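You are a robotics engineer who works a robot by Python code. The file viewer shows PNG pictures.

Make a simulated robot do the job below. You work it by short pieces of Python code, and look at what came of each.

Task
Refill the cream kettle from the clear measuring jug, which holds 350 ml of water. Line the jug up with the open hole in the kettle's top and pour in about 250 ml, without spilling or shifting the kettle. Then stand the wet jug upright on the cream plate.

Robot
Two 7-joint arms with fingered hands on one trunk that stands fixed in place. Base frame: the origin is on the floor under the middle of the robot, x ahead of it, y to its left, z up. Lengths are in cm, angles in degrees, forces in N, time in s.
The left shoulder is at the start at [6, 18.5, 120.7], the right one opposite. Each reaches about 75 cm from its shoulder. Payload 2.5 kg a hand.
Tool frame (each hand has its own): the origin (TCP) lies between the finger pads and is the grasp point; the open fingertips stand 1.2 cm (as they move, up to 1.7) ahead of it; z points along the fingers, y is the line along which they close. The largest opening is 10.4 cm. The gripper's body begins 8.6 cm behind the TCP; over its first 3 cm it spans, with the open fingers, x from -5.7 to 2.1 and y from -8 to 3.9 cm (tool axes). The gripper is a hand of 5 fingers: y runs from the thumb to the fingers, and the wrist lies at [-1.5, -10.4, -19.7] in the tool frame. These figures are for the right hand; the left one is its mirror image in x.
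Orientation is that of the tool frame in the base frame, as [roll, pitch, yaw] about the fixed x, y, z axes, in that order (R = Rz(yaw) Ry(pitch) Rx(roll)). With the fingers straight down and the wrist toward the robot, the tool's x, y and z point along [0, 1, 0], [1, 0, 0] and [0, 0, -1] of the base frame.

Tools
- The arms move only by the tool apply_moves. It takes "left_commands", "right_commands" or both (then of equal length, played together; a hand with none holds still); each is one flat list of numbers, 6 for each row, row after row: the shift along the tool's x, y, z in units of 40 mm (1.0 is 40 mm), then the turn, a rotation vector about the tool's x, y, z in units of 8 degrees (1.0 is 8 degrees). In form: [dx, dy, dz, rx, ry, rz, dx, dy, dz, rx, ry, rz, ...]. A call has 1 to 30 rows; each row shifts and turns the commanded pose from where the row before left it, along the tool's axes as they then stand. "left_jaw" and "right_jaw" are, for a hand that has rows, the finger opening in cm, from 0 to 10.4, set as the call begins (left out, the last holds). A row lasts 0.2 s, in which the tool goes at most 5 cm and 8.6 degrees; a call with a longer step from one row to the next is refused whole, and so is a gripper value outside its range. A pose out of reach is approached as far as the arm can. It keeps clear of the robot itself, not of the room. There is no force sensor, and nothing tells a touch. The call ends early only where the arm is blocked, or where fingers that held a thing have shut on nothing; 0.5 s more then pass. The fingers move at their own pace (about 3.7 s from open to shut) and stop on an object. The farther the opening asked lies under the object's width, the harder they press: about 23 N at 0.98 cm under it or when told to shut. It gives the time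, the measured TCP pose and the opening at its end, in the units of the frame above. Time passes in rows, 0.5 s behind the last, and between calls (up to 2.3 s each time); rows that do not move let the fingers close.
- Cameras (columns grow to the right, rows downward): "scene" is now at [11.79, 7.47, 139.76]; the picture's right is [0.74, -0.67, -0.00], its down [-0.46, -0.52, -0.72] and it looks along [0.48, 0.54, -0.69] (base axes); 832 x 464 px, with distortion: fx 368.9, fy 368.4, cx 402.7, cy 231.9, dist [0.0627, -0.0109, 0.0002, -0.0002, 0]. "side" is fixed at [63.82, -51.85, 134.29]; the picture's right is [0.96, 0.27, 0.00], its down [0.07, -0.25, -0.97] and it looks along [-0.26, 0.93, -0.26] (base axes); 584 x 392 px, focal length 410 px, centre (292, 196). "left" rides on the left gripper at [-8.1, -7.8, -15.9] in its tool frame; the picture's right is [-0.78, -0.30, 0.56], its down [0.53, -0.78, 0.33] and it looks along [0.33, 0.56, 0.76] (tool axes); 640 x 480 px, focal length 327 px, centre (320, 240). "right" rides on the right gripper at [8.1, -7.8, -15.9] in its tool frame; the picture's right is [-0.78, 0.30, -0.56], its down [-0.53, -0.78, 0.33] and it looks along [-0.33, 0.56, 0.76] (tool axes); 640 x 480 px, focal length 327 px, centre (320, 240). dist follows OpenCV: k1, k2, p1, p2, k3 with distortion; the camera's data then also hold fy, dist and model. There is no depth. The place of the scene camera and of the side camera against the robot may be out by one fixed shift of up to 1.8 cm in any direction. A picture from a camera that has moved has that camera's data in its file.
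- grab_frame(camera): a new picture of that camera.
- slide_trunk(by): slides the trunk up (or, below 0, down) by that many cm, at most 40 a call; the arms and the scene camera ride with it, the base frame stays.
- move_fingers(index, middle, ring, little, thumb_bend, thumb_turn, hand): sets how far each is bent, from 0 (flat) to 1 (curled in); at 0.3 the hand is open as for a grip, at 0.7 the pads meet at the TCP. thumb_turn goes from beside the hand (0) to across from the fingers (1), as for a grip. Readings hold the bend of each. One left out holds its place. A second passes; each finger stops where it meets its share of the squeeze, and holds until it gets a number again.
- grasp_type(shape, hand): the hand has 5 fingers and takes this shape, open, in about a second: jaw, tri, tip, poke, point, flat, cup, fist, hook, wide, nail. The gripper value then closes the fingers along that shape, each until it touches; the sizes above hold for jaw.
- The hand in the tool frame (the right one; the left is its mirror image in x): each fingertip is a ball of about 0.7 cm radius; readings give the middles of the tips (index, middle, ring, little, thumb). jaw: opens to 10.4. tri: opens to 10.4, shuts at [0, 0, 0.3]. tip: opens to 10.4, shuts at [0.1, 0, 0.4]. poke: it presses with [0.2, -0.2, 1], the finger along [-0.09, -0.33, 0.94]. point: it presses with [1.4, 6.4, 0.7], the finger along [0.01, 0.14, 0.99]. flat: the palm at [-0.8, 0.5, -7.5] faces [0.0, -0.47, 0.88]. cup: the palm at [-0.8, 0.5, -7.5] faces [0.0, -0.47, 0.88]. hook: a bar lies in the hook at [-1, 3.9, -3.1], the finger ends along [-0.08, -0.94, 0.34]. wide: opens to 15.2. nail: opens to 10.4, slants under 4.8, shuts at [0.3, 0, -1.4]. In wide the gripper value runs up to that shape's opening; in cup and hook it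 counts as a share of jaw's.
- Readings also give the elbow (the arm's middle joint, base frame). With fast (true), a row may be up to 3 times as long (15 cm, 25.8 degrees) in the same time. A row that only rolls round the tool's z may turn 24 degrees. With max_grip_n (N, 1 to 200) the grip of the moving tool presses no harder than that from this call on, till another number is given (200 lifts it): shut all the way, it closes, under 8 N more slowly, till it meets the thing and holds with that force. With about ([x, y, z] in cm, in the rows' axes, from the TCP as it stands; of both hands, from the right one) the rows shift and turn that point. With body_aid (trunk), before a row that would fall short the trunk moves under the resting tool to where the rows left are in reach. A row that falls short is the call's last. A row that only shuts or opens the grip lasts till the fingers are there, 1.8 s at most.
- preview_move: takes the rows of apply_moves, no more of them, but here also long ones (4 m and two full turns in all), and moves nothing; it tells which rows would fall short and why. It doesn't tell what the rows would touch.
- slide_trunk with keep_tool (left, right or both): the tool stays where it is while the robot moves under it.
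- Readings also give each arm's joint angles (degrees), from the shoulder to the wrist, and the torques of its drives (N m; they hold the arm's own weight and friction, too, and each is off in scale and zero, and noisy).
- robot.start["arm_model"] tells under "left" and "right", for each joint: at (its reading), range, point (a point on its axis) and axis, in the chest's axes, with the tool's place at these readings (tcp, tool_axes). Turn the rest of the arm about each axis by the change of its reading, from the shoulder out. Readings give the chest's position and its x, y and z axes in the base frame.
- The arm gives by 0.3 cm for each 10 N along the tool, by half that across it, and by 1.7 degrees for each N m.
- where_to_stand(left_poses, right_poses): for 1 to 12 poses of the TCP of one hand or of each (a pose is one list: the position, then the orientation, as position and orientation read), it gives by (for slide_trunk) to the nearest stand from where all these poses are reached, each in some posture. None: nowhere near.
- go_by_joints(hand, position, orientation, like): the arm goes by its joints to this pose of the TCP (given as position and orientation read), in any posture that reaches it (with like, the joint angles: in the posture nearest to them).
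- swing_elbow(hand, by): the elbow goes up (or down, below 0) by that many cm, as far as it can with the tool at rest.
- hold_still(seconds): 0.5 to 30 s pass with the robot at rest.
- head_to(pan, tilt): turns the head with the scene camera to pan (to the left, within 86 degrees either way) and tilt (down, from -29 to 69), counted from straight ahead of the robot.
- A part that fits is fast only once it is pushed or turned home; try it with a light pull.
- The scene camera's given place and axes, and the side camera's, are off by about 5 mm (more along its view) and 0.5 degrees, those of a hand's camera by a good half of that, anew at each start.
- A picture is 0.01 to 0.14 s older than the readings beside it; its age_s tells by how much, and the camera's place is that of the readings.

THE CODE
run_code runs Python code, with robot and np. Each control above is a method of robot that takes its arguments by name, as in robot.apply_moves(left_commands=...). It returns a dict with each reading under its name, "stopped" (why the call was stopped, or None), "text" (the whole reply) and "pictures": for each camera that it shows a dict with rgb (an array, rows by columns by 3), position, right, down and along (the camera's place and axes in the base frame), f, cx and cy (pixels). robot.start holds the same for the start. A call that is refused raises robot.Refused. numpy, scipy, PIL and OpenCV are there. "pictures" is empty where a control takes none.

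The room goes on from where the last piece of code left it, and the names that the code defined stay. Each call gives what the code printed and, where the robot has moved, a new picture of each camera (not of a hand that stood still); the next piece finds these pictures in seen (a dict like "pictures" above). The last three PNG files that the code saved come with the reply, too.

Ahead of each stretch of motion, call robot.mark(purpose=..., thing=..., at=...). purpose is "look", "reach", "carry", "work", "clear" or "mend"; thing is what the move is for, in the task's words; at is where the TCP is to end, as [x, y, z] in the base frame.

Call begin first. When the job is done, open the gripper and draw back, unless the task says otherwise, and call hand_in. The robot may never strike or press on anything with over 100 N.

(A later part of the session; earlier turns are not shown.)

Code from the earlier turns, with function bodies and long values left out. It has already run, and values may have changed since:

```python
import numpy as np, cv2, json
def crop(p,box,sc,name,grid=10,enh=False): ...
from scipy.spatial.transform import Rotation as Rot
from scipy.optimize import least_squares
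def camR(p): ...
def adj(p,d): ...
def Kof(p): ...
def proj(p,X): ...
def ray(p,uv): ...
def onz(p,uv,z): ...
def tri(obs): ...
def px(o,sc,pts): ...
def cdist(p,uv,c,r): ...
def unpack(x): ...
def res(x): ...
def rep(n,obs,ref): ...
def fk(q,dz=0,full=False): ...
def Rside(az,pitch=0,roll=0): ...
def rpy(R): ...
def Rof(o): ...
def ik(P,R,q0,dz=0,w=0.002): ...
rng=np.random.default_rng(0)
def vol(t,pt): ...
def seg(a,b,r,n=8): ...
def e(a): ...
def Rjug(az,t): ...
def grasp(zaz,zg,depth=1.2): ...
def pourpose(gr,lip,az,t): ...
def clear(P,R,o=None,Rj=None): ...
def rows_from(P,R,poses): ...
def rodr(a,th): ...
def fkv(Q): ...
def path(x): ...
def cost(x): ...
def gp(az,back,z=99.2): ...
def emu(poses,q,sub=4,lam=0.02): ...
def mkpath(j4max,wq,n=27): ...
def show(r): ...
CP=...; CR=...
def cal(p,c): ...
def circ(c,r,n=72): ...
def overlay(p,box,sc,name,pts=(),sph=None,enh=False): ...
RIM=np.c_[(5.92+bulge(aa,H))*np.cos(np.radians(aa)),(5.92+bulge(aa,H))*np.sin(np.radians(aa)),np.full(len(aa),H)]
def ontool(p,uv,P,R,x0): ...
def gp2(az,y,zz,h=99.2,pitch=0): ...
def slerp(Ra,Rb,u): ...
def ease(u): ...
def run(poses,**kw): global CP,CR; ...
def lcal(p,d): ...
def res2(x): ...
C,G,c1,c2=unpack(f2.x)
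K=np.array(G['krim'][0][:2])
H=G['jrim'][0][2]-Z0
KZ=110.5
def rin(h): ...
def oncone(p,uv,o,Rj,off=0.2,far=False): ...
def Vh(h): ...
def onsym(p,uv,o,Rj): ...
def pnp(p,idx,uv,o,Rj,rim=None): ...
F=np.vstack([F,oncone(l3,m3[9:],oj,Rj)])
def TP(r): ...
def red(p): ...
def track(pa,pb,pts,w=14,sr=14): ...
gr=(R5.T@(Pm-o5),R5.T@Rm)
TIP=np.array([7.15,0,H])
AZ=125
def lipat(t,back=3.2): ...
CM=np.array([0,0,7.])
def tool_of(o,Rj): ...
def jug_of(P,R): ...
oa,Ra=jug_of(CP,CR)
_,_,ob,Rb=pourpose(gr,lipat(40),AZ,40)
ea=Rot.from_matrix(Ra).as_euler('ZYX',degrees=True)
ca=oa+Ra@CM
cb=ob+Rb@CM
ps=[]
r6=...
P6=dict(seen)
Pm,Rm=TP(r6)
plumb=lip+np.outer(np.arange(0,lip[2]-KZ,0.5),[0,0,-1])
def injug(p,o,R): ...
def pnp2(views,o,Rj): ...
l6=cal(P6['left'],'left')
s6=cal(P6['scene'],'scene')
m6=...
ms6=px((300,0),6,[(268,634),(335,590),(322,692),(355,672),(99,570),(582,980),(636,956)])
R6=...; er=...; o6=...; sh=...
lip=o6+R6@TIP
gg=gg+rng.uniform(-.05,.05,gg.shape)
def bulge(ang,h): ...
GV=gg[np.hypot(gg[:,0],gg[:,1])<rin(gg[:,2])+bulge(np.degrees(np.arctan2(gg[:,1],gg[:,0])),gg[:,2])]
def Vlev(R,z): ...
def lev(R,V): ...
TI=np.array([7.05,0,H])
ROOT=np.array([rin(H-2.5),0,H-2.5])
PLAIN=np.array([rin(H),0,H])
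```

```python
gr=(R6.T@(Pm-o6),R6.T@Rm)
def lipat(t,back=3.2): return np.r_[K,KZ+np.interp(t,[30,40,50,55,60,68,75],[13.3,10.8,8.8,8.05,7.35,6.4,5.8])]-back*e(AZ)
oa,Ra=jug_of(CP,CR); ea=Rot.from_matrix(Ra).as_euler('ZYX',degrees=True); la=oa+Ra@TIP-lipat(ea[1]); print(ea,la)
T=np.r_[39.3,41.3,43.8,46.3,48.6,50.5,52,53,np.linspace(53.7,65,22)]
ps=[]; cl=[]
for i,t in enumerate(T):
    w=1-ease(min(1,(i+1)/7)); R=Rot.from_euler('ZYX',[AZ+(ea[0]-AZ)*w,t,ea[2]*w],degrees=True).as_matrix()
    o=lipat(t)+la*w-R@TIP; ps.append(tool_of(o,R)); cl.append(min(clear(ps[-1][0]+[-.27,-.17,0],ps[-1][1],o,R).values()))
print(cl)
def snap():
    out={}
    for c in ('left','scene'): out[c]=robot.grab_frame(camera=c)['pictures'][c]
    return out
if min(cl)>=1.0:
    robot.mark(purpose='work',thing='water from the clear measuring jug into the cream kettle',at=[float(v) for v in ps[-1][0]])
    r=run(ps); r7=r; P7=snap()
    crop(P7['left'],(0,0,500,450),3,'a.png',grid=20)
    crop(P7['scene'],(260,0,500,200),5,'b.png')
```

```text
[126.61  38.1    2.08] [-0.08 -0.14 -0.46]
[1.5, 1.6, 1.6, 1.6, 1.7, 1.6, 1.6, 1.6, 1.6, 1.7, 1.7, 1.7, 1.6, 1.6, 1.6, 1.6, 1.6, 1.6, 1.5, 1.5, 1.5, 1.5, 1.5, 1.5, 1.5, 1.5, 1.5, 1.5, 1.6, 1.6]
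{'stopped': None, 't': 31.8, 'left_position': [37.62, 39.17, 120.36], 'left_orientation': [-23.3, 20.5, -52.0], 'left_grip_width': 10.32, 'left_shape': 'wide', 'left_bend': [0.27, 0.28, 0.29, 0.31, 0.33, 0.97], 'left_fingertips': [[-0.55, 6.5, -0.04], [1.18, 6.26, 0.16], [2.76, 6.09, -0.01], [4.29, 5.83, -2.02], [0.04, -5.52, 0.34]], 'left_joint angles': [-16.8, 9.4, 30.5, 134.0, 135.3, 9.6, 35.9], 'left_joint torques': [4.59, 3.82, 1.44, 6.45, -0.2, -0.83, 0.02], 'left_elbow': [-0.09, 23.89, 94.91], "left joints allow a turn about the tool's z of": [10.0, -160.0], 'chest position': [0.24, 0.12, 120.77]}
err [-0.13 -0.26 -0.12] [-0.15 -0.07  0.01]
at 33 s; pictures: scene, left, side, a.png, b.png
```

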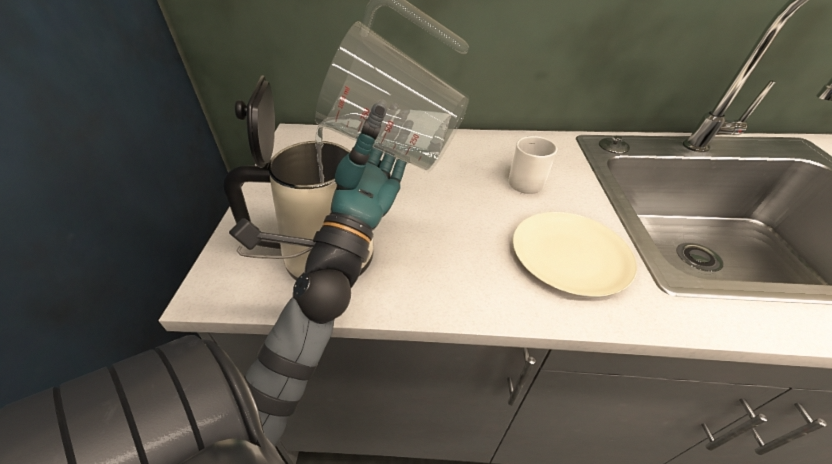

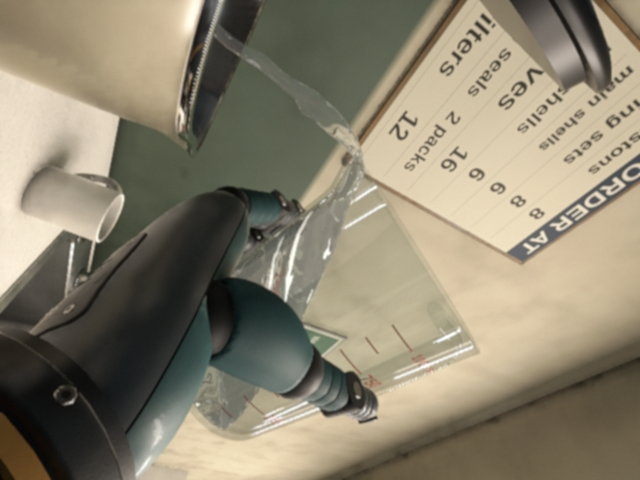

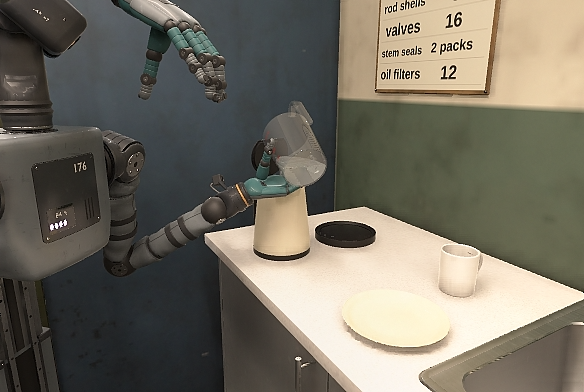

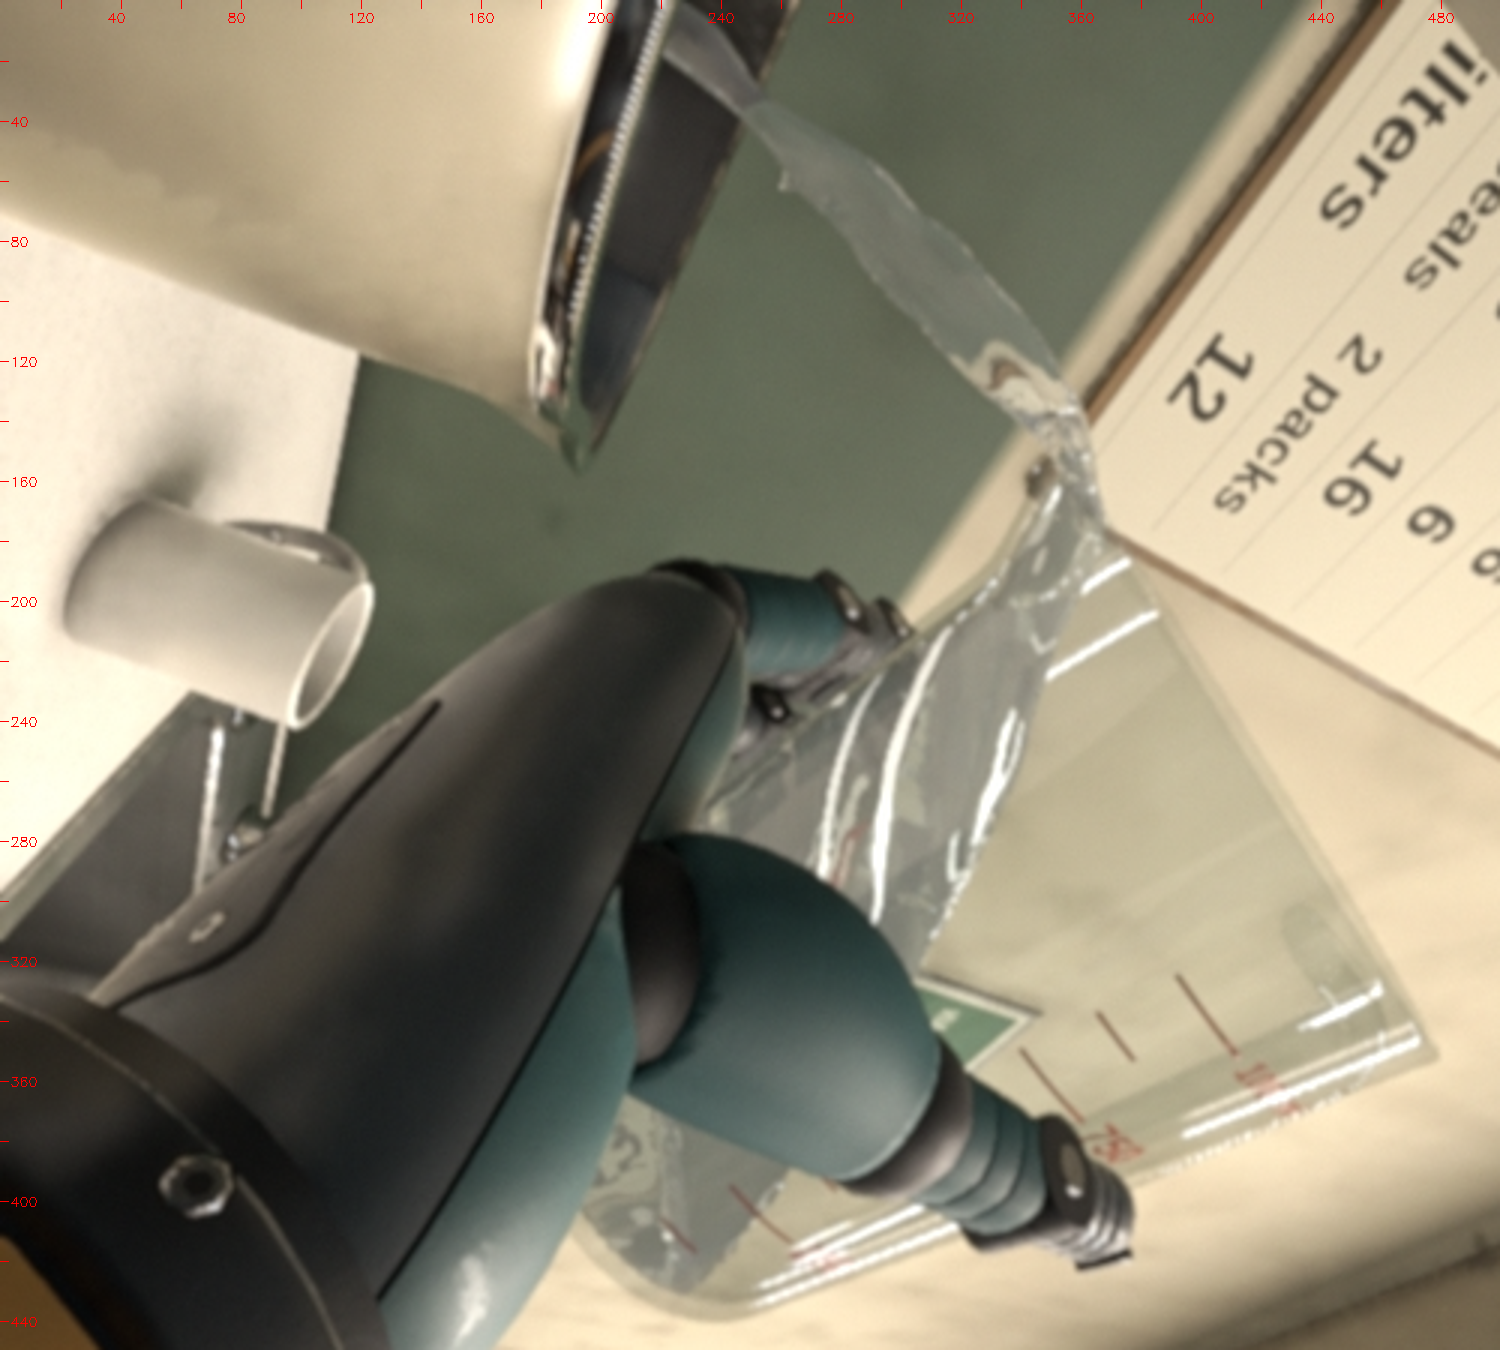

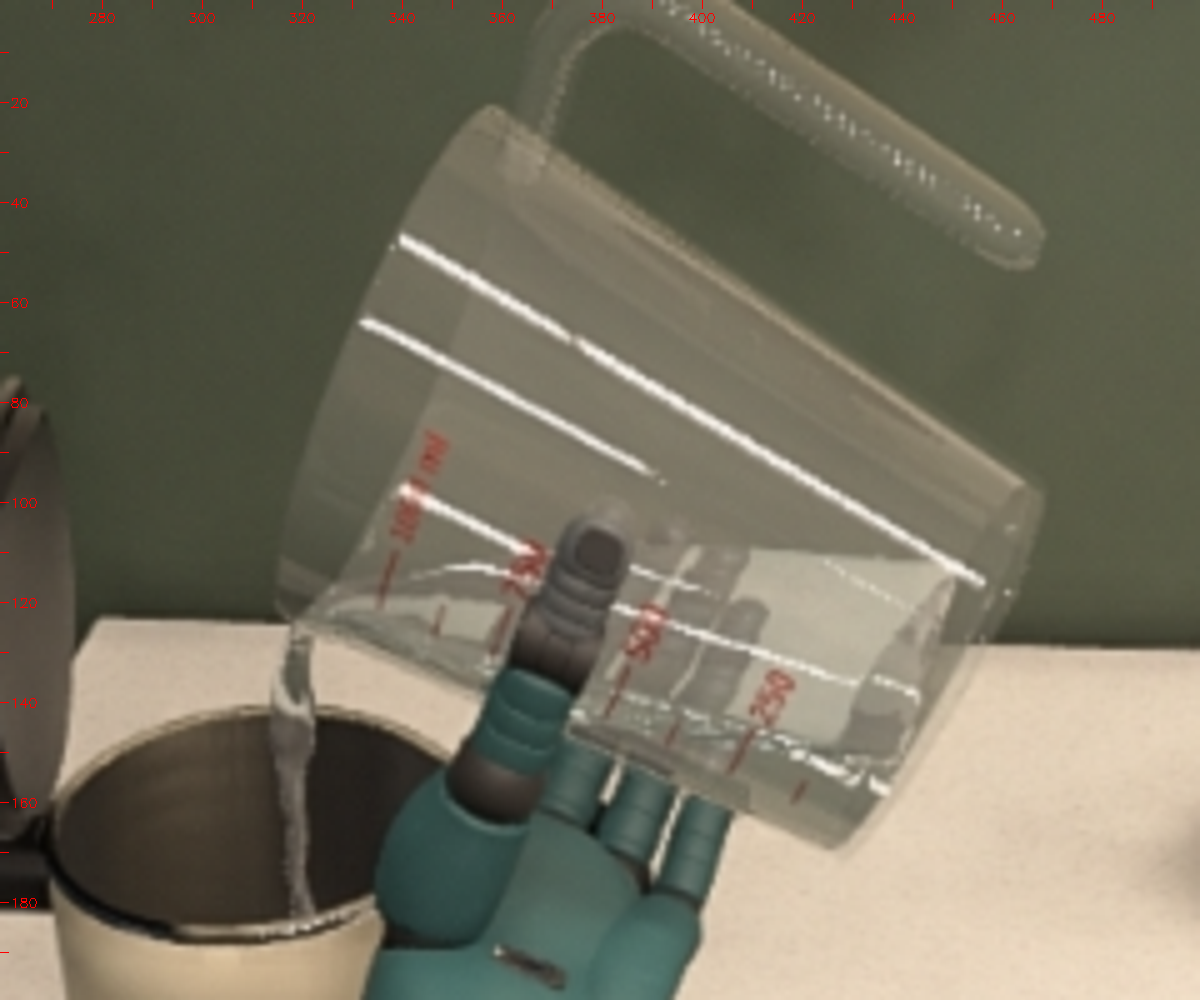

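```python
P7b=dict(seen); P7c=snap()
Pm,Rm=TP(r7); o7,R7=jug_of(Pm,Rm)
m7=px((0,0),3,[(1177,974),(1237,1055),(1098,1011),(1134,1061),(1020,1048),(1085,1123),(697,1255),(730,1185),(792,1244)])
ms7=px((260,0),5,[(380,610),(397,550),(436,637),(444,606),(732,776),(752,728),(795,803),(803,779),(608,718),(628,667)])
i7=[0,1,2,3,4,5,7,9,10]
o7,R7,er,sh=pnp2([(cal(P7['left'],'left'),i7,m7,px((0,0),3,[(1435,1050),(1385,960),(1240,730),(1160,610)])),(cal(P7['scene'],'scene'),[0,1,2,3,9,10,6,7],ms7[:8],px((260,0),5,[(490,107),(440,160),(395,240),(358,318),(315,420),(283,520),(277,590)]))],o7,R7)
print(o7,Rot.from_matrix(R7).as_euler('ZYX',degrees=True),er,sh,'in tool',Rm.T@(o7+R7@[0,0,8.2]-Pm),Rm.T@R7[:,2])
def wline(R,V):
    z=lev(R,V); n=R[2]; out=[]
    for a in np.radians(np.arange(-180,180,3)):
        d=n[0]*np.cos(a)+n[1]*np.sin(a); h=(z-d*rin(0))/(d*0.0745+n[2])
        if 0.25<h<H: out.append([rin(h)*np.cos(a),rin(h)*np.sin(a),h])
    for y in np.arange(-4.7,4.7,0.4):
        x_=(z-n[1]*y-n[2]*.25)/n[0]
        if np.hypot(x_,y)<4.73: out.append([x_,y,.25])
    return np.array(out)
Ws=[wline(R7,V) for V in (100,150,200,250)]
overlay(cal(P7c['left'],'left'),(180,110,440,450),4,'a.png',[o7+w@R7.T for w in Ws])
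overlay(cal(P7c['scene'],'scene'),(300,80,480,190),7,'b.png',[o7+sh+w@R7.T for w in Ws])
overlay(cal(P7b['left'],'left'),(180,110,440,450),4,'c.png',[o7+w@R7.T for w in Ws])
```

```text
[ 43.05  33.34 117.7 ] [122.38  65.33  -2.01] 0.4942390078647188 [-0.17  0.68 -0.66] in tool [0.19 0.69 1.26] [-1.    0.02  0.09]
at 36 s; pictures: a.png, b.png, c.png
```

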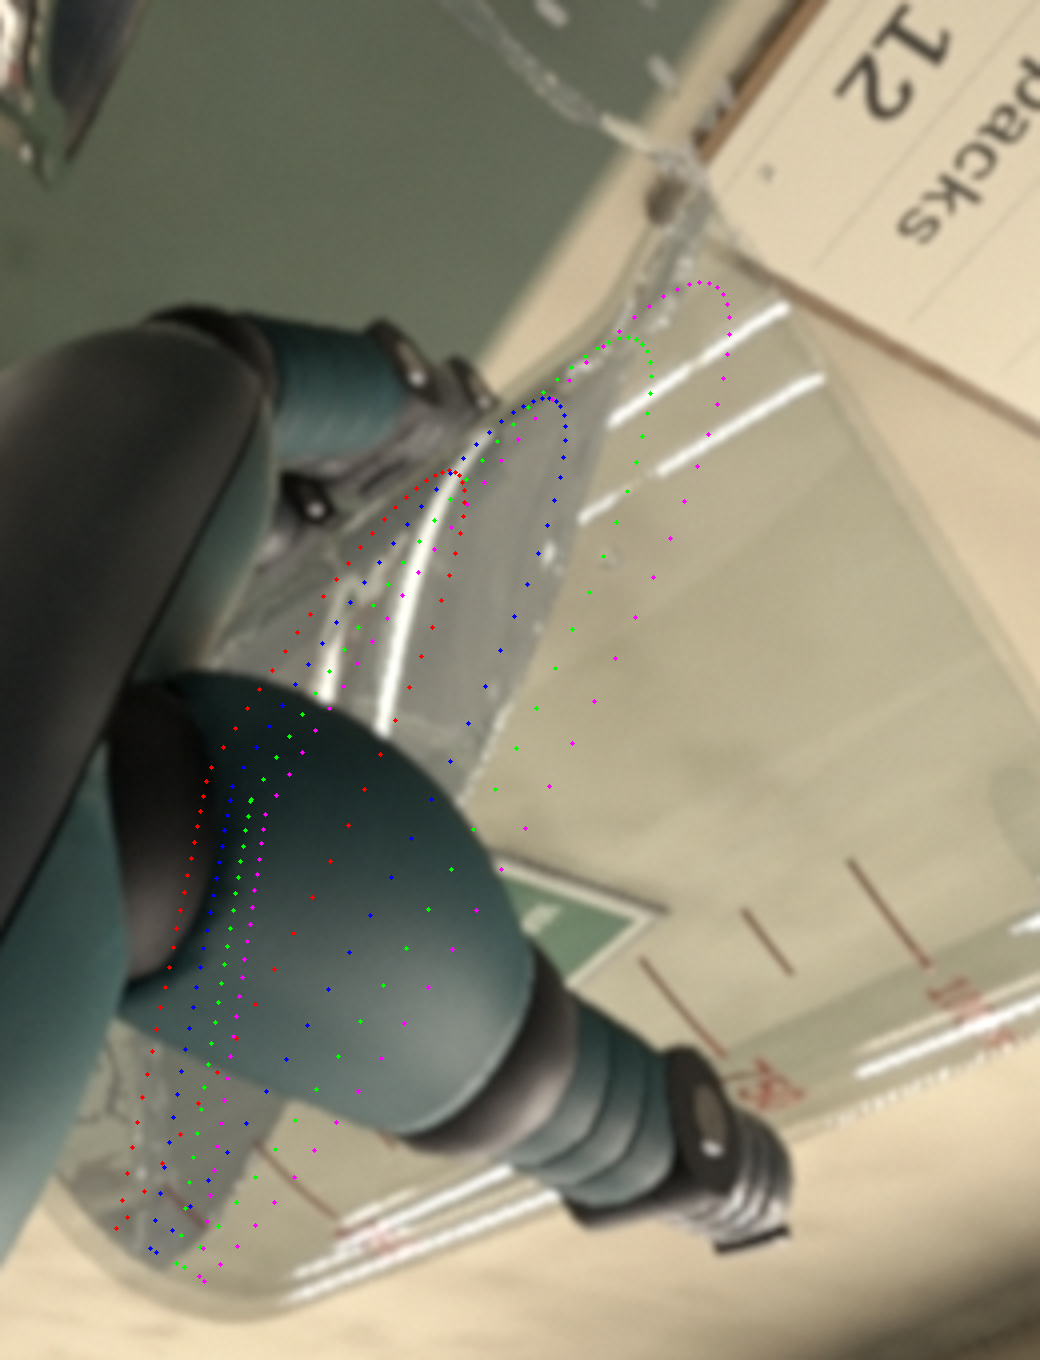

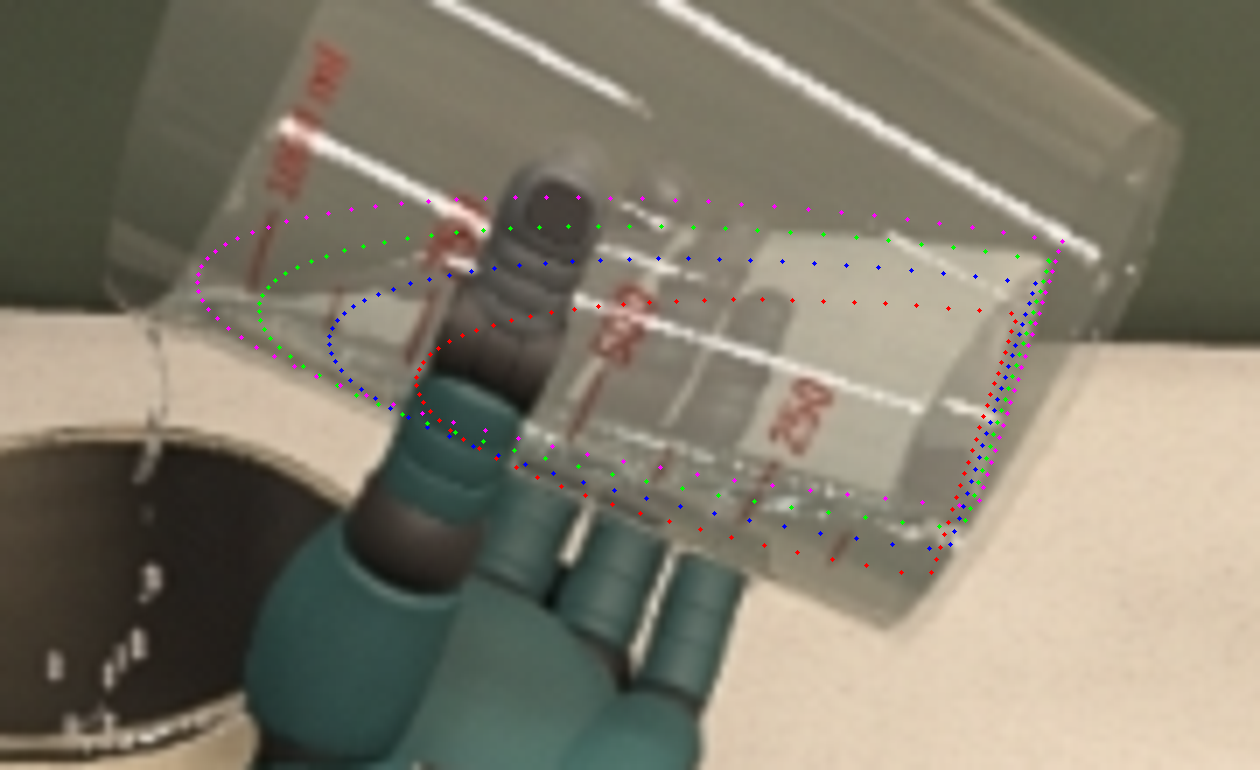

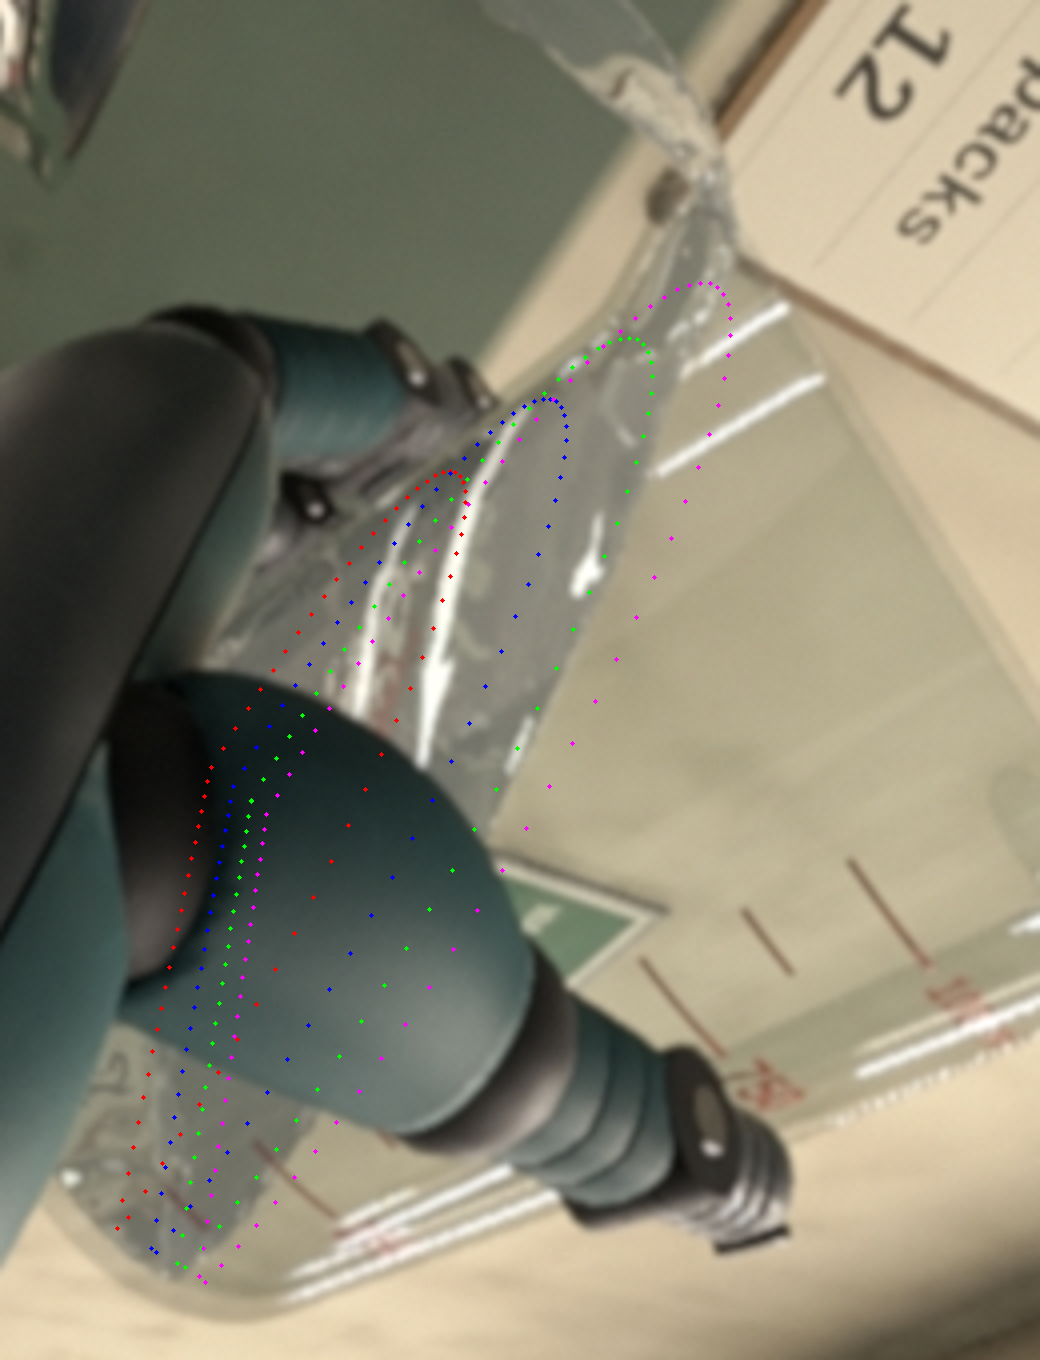

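```python
T=np.r_[np.linspace(65,71,10)[1:],[71]*6]
ps=[pourpose(gr,lipat(t),AZ,t)[:2] for t in T]
print([min(clear(p+[-.15,-.25,-.1],R).values()) for p,R in ps])
robot.mark(purpose='work',thing='water from the clear measuring jug into the cream kettle',at=[float(v) for v in ps[-1][0]])
r=run(ps); r8=r; P8=snap()
gr7=(R7.T@(Pm-o7),R7.T@Rm)
Pm,Rm=TP(r8); R8=Rm@gr7[1].T; o8=Pm-R8@gr7[0]; print(np.degrees(np.arccos(R8[2,2])))
Ws=[wline(R8,V) for V in (75,100,125,150)]
overlay(cal(P8['left'],'left'),(180,110,440,450),4,'a.png',[o8+w@R8.T for w in Ws]+[o8+F@R8.T])
overlay(cal(P8['scene'],'scene'),(300,80,480,190),7,'b.png',[o8+sh+w@R8.T for w in Ws]+[o8+sh+F@R8.T])
```

```text
[1.6, 1.6, 1.6, 1.6, 1.6, 1.6, 1.7, 1.7, 1.7, 1.7, 1.7, 1.7, 1.7, 1.7, 1.7]
{'stopped': None, 't': 39.8, 'left_position': [37.34, 39.42, 120.73], 'left_orientation': [-23.6, 14.8, -52.0], 'left_grip_width': 10.32, 'left_shape': 'wide', 'left_bend': [0.27, 0.28, 0.29, 0.31, 0.33, 0.97], 'left_fingertips': [[-0.55, 6.5, -0.04], [1.18, 6.26, 0.16], [2.76, 6.09, -0.01], [4.29, 5.83, -2.02], [0.04, -5.52, 0.34]], 'left_joint angles': [-13.8, 5.6, 29.7, 134.2, 135.1, 9.9, 37.0], 'left_joint torques': [4.01, 3.84, 1.08, 5.88, -0.22, -0.86, -0.01], 'left_elbow': [1.03, 21.98, 94.29], "left joints allow a turn about the tool's z of": [10.0, -160.0], 'chest position': [0.24, 0.1, 120.77]}
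err [-0.19 -0.32  0.03] [0.09 0.09 0.1 ]
71.05282715758321
at 41 s; pictures: scene, left, side, a.png, b.png
```

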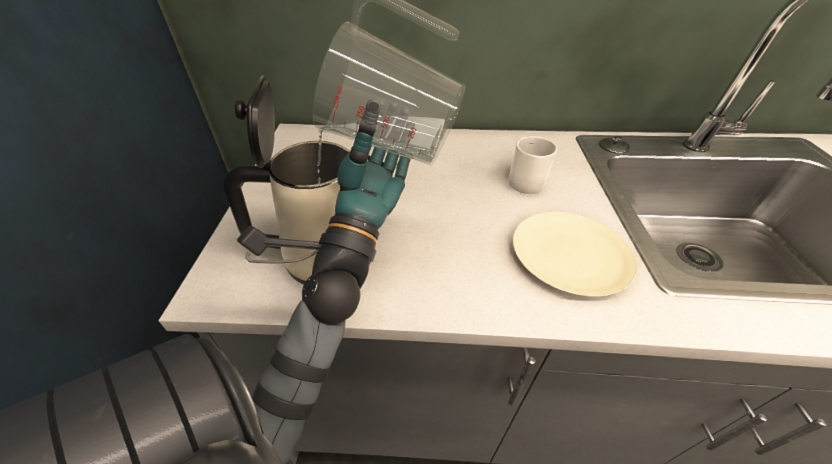

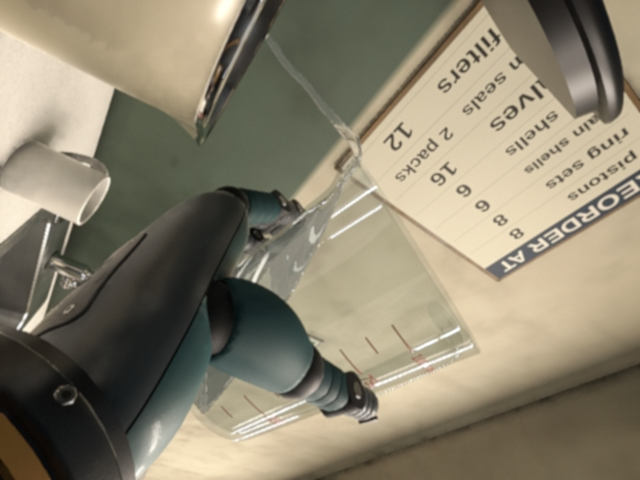

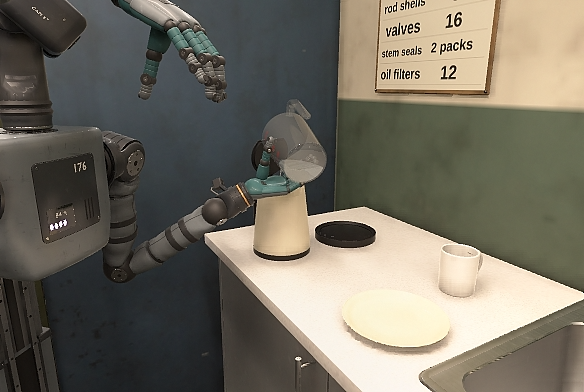

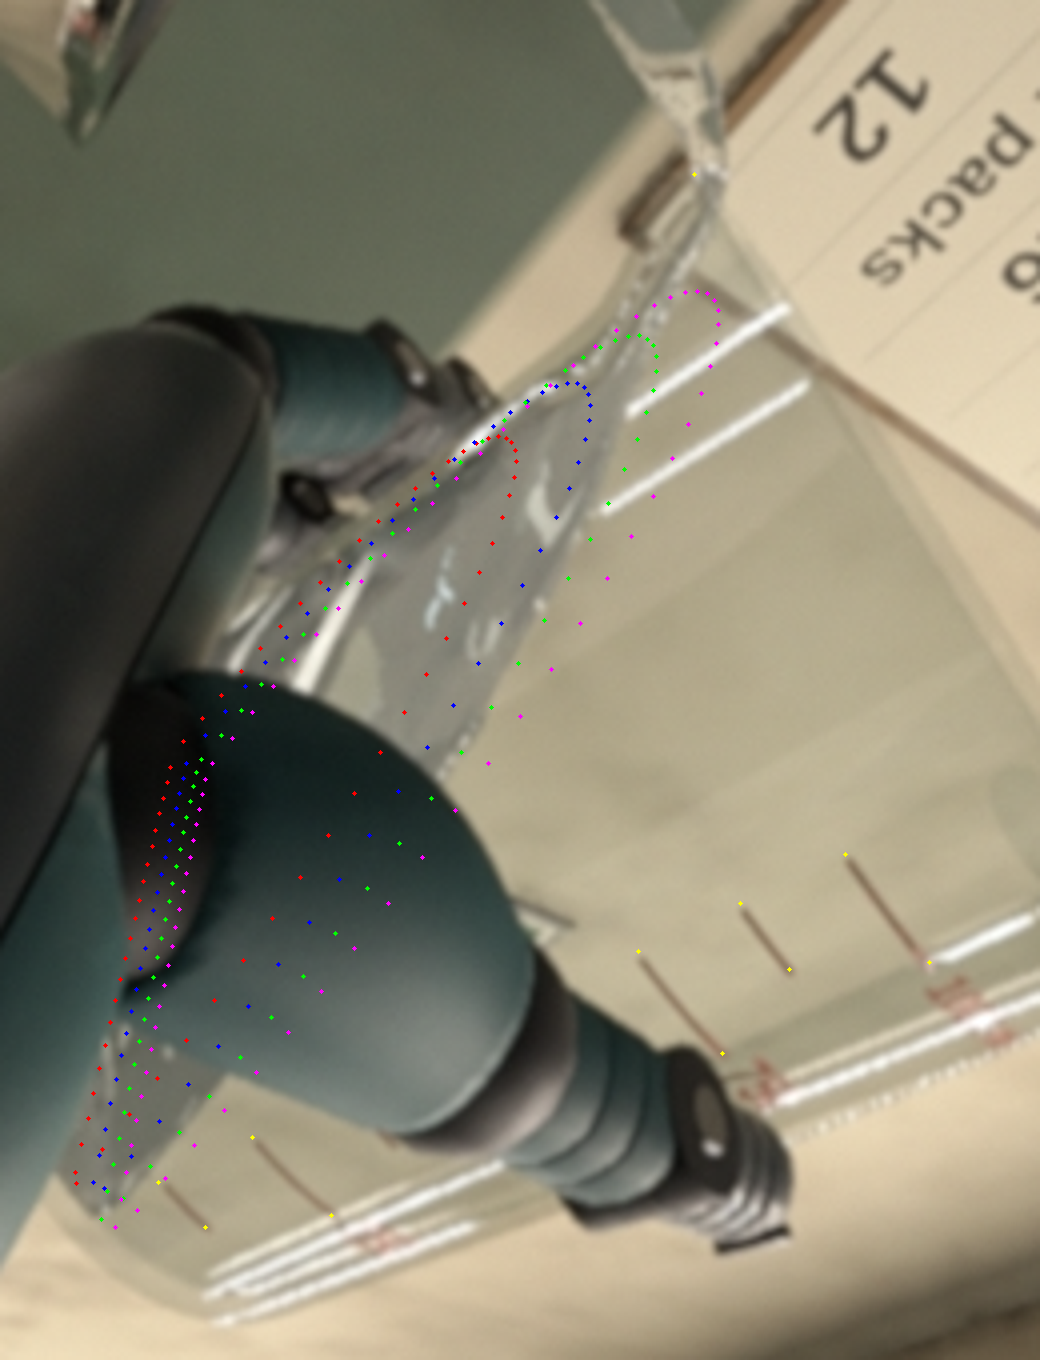

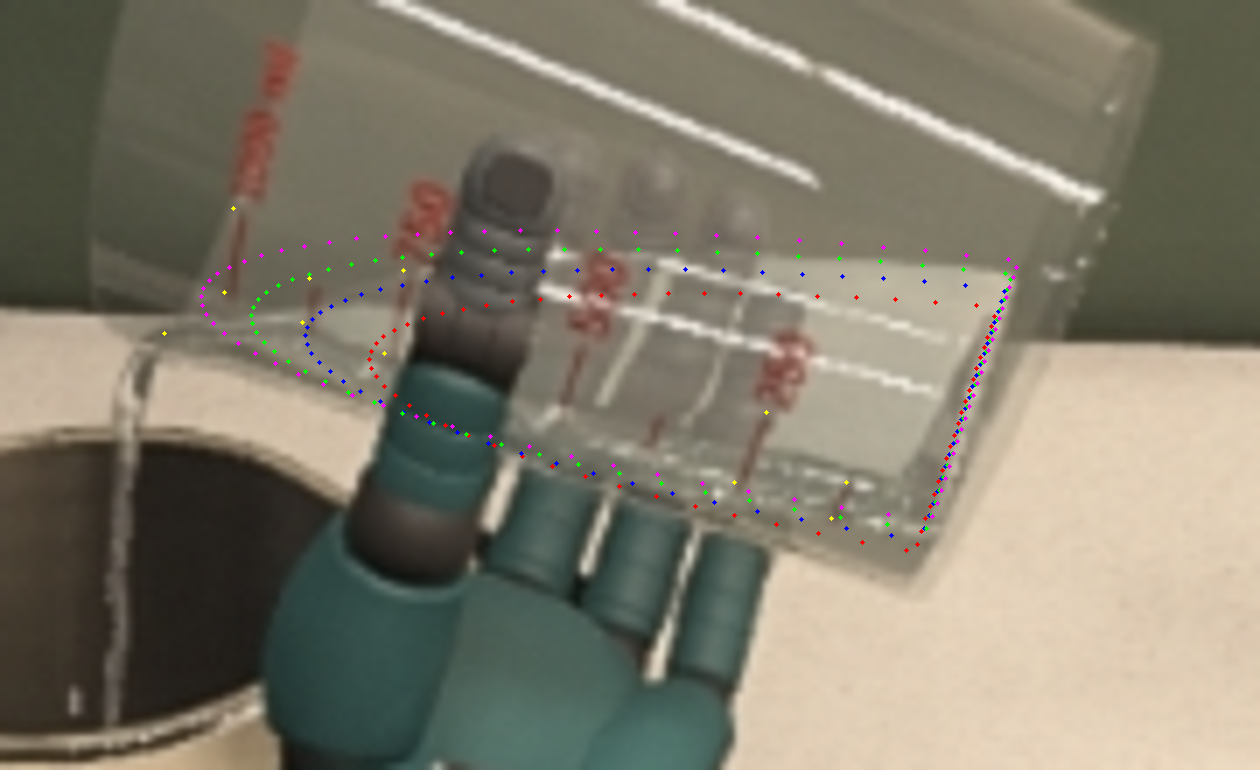

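```python
P9=snap(); l9=cal(P9['left'],'left')
m9=px((180,110),4,[(848,859),(930,968),(742,909),(792,975),(640,957),(725,1058),(163,1184),(208,1231),(254,1141),(336,1220)])
i9=[0,1,2,3,4,5,6,7,9,10]
ms9=px((300,80),7,[(232,298),(242,212),(742,488),(768,418),(836,520),(848,487)])
o9,R9,er,sh9=pnp2([(l9,i9,m9,px((0,0),3,[(1435,1050),(1385,960),(1240,730),(1160,610)])),(cal(P9['scene'],'scene'),[0,1,9,10,6,7],ms9,px((300,80),7,[(92,230),(105,110),(125,20)]))],o8,R8)
print(np.degrees(np.arccos(R9[2,2])),er,sh9)
Ws=[wline(R9,V) for V in (80,100,120)]
overlay(l9,(180,110,440,450),4,'a.png',[o9+w@R9.T for w in Ws]+[o9+F@R9.T])
overlay(cal(P9['scene'],'scene'),(300,80,480,190),7,'b.png',[o9+sh9+w@R9.T for w in Ws]+[o9+sh9+F@R9.T])
```

```text
71.11635705340713 0.36855456116250296 [-0.11  0.65 -0.8 ]
at 44 s; pictures: a.png, b.png
```

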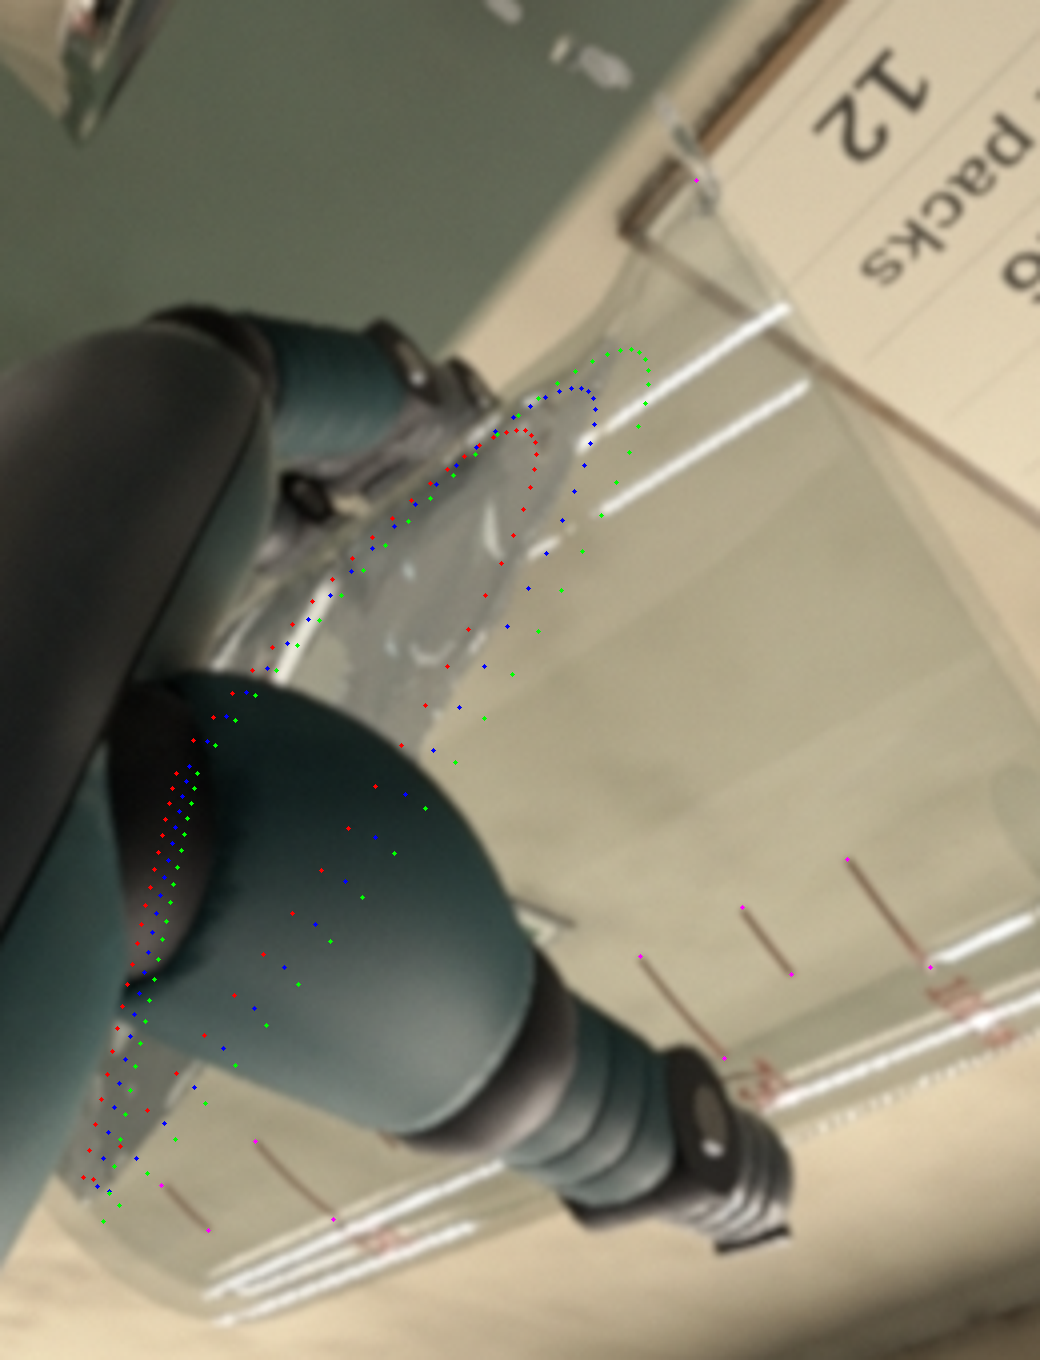

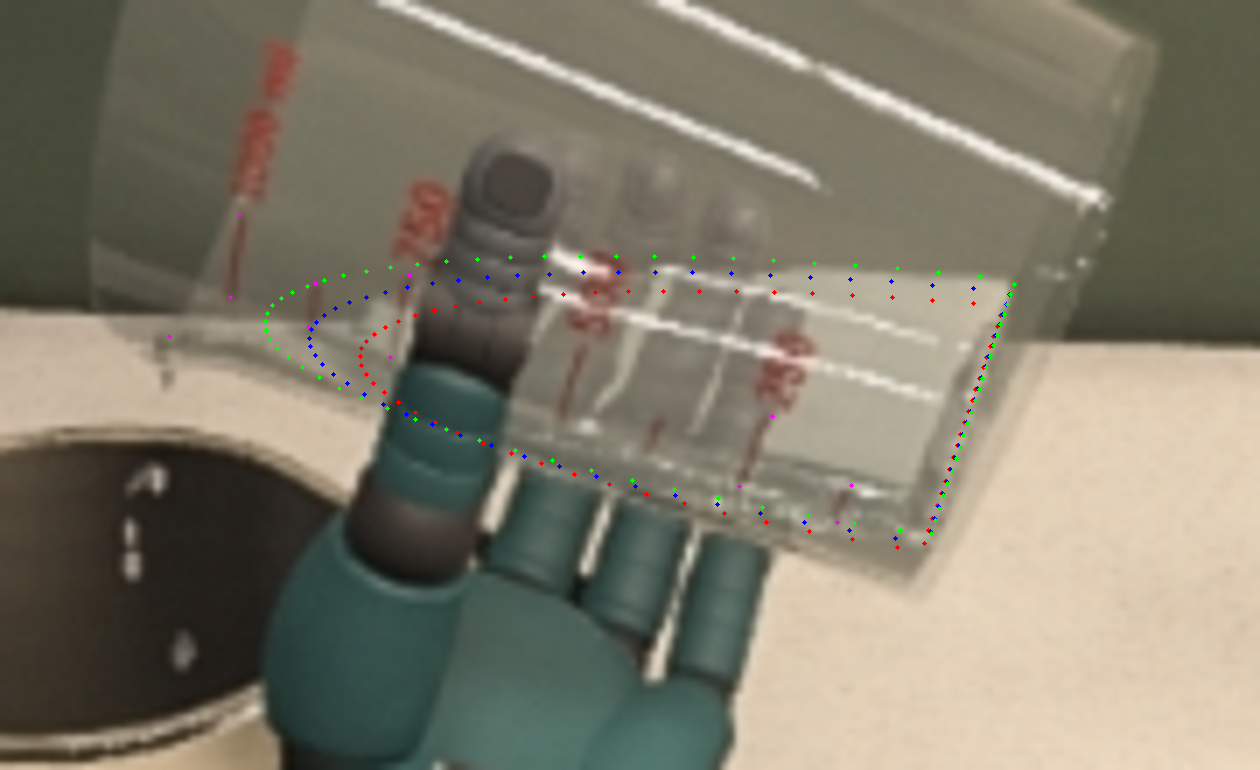

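```python
PL=np.array(G['plate'][0][:2])
Rpl=Rside(-25); 
gr9=(R9.T@(Pm-o9),R9.T@Rm)
Rj_=Rpl@gr9[1].T; Ppl=np.r_[PL,95.0]+Rj_@gr9[0]
print(Ppl,Rot.from_matrix(Rj_).as_euler('ZYX',degrees=True))
N=30; ps=[]
_,_,o40,R40=pourpose(gr,lipat(35),AZ,35); c40=o40+R40@CM
oe,Re=jug_of(Ppl,Rpl); ee=Rot.from_matrix(Re).as_euler('ZYX',degrees=True); ce=oe+Re@CM
for u in np.linspace(0,1,N+1)[1:]:
    t=71+(ee[1]-71)*ease(min(1,u/0.72)); w=ease(np.clip((u-0.3)/0.6,0,1)); wz=ease(np.clip((u-0.42)/0.58,0,1))
    _,_,o_,R_=pourpose(gr,lipat(max(t,35)),AZ,max(t,35)); c=o_+R_@CM+(ce-c40)*[w,w,wz]
    R=Rot.from_euler('ZYX',[AZ+(ee[0]-AZ)*w,t,ee[2]*w],degrees=True).as_matrix(); o=c-R@CM
    ps.append(tool_of(o,R)); print(round(t),ps[-1][0],o,clear(ps[-1][0]+[-.2,-.2,0],ps[-1][1],o,R))
if min(min(clear(p+[-.2,-.2,0],R).values()) for p,R in ps)>=1.1:
    robot.mark(purpose='carry',thing='wet jug to the cream plate',at=[float(v) for v in Ppl-[0,0,3.4]])
    r=run(ps); r10=r
```

```text
[ 62.87  20.48 103.38] [129.17  -3.99   3.22]
71 [ 37.55  39.72 120.68] [ 43.14  33.66 118.62] {'palm': 1.7, 'fing': 2.1, 'wrist': 5.9, 'cam': 8.1, 'jug': 6.1}
69 [ 37.61  39.64 120.61] [ 43.16  33.62 118.36] {'palm': 1.7, 'fing': 2.0, 'wrist': 5.8, 'cam': 8.1, 'jug': 6.0}
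67 [ 37.68  39.53 120.52] [ 43.19  33.58 117.98] {'palm': 1.6, 'fing': 2.0, 'wrist': 5.6, 'cam': 8.1, 'jug': 6.0}
64 [ 37.78  39.39 120.46] [ 43.21  33.56 117.52] {'palm': 1.6, 'fing': 2.0, 'wrist': 5.4, 'cam': 8.2, 'jug': 6.0}
61 [ 37.88  39.25 120.37] [ 43.2   33.58 116.96] {'palm': 1.6, 'fing': 2.0, 'wrist': 5.2, 'cam': 7.9, 'jug': 6.0}
57 [ 37.97  39.12 120.33] [ 43.14  33.65 116.39] {'palm': 1.6, 'fing': 2.2, 'wrist': 4.9, 'cam': 7.7, 'jug': 6.0}
52 [ 38.04  39.02 120.31] [ 43.03  33.81 115.82] {'palm': 1.7, 'fing': 2.2, 'wrist': 4.6, 'cam': 7.4, 'jug': 5.9}
48 [ 38.09  38.95 120.42] [ 42.85  34.07 115.35] {'palm': 1.7, 'fing': 2.2, 'wrist': 4.2, 'cam': 7.2, 'jug': 5.8}
43 [ 38.11  38.93 120.65] [ 42.6   34.43 115.02] {'palm': 1.7, 'fing': 2.2, 'wrist': 4.0, 'cam': 7.2, 'jug': 5.7}
38 [ 38.3   38.81 121.02] [ 42.49  34.74 114.85] {'palm': 1.8, 'fing': 2.3, 'wrist': 3.9, 'cam': 7.1, 'jug': 5.7}
32 [ 38.9   38.36 121.34] [ 42.76  34.78 114.67] {'palm': 2.0, 'fing': 2.5, 'wrist': 4.2, 'cam': 7.4, 'jug': 6.0}
27 [ 39.91  37.59 121.46] [ 43.41  34.52 114.36] {'palm': 2.5, 'fing': 2.9, 'wrist': 4.6, 'cam': 7.9, 'jug': 6.5}
22 [ 41.23  36.59 121.55] [ 44.34  34.05 114.07] {'palm': 3.3, 'fing': 3.5, 'wrist': 5.3, 'cam': 8.8, 'jug': 7.3}
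17 [ 42.8   35.4  121.34] [ 45.52  33.39 113.55] {'palm': 4.1, 'fing': 4.4, 'wrist': 6.0, 'cam': 9.8, 'jug': 8.3}
12 [ 44.57  34.06 120.81] [ 46.91  32.57 112.78] {'palm': 5.1, 'fing': 5.5, 'wrist': 6.9, 'cam': 11.2, 'jug': 9.6}
8 [ 46.5   32.61 120.  ] [ 48.46  31.6  111.8 ] {'palm': 6.4, 'fing': 6.8, 'wrist': 8.0, 'cam': 12.3, 'jug': 11.2}
4 [ 48.52  31.09 118.94] [ 50.14  30.5  110.63] {'palm': 8.1, 'fing': 8.5, 'wrist': 9.2, 'cam': 13.2, 'jug': 13.1}
1 [ 50.59  29.54 117.69] [ 51.89  29.32 109.31] {'palm': 10.0, 'fing': 10.4, 'wrist': 10.6, 'cam': 14.2, 'jug': 15.1}
-1 [ 52.65  28.01 116.29] [ 53.7   28.07 107.86] {'palm': 12.1, 'fing': 12.6, 'wrist': 12.0, 'cam': 15.4, 'jug': 17.3}
-3 [ 54.65  26.52 114.78] [ 55.5   26.78 106.33] {'palm': 14.3, 'fing': 14.9, 'wrist': 13.6, 'cam': 16.8, 'jug': 19.5}
-4 [ 56.54  25.13 113.2 ] [ 57.27  25.49 104.74] {'palm': 16.5, 'fing': 17.1, 'wrist': 15.3, 'cam': 18.2, 'jug': 21.8}
-4 [ 58.27  23.86 111.59] [ 58.96  24.23 103.14] {'palm': 18.6, 'fing': 19.2, 'wrist': 16.7, 'cam': 19.4, 'jug': 23.8}
-4 [ 59.79  22.74 110.02] [ 60.46  23.1  101.56] {'palm': 20.4, 'fing': 21.1, 'wrist': 18.1, 'cam': 20.7, 'jug': 25.2}
-4 [ 61.06  21.81 108.51] [ 61.71  22.16 100.05] {'palm': 22.0, 'fing': 22.6, 'wrist': 19.2, 'cam': 21.8, 'jug': 26.4}
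-4 [ 62.03  21.1  107.12] [62.67 21.44 98.66] {'palm': 23.3, 'fing': 23.9, 'wrist': 20.1, 'cam': 22.4, 'jug': 27.4}
-4 [ 62.65  20.64 105.89] [63.28 20.98 97.42] {'palm': 24.2, 'fing': 24.8, 'wrist': 20.6, 'cam': 22.9, 'jug': 28.1}
-4 [ 62.87  20.48 104.85] [63.49 20.81 96.39] {'palm': 24.6, 'fing': 25.2, 'wrist': 20.8, 'cam': 22.9, 'jug': 28.3}
-4 [ 62.87  20.48 104.06] [63.49 20.81 95.6 ] {'palm': 24.8, 'fing': 25.3, 'wrist': 20.7, 'cam': 22.9, 'jug': 28.3}
-4 [ 62.87  20.48 103.56] [63.49 20.81 95.09] {'palm': 24.9, 'fing': 25.4, 'wrist': 20.6, 'cam': 22.8, 'jug': 28.3}
-4 [ 62.87  20.48 103.38] [63.49 20.81 94.91] {'palm': 24.9, 'fing': 25.5, 'wrist': 20.6, 'cam': 22.8, 'jug': 28.3}
NOT RUN left hand would fall short: row 23, 24, 25, 26, 27, 29 (row 23: joint 1, 5 at its end (1 is at the shoulder); short by 2.5 cm and 1.0 degrees; another posture of the arm reaches the last pose; with body_aid the robot looks for a place from which the rows are in reach)
left fingertips at the last pose, as now bent (base frame): [[65.4, 26.2, 103.9], [65.5, 26.0, 102.2], [65.3, 25.9, 100.6], [63.3, 26.4, 99.1], [60.7, 15.2, 103.4]]
at 45 s; pictures: scene, side
```

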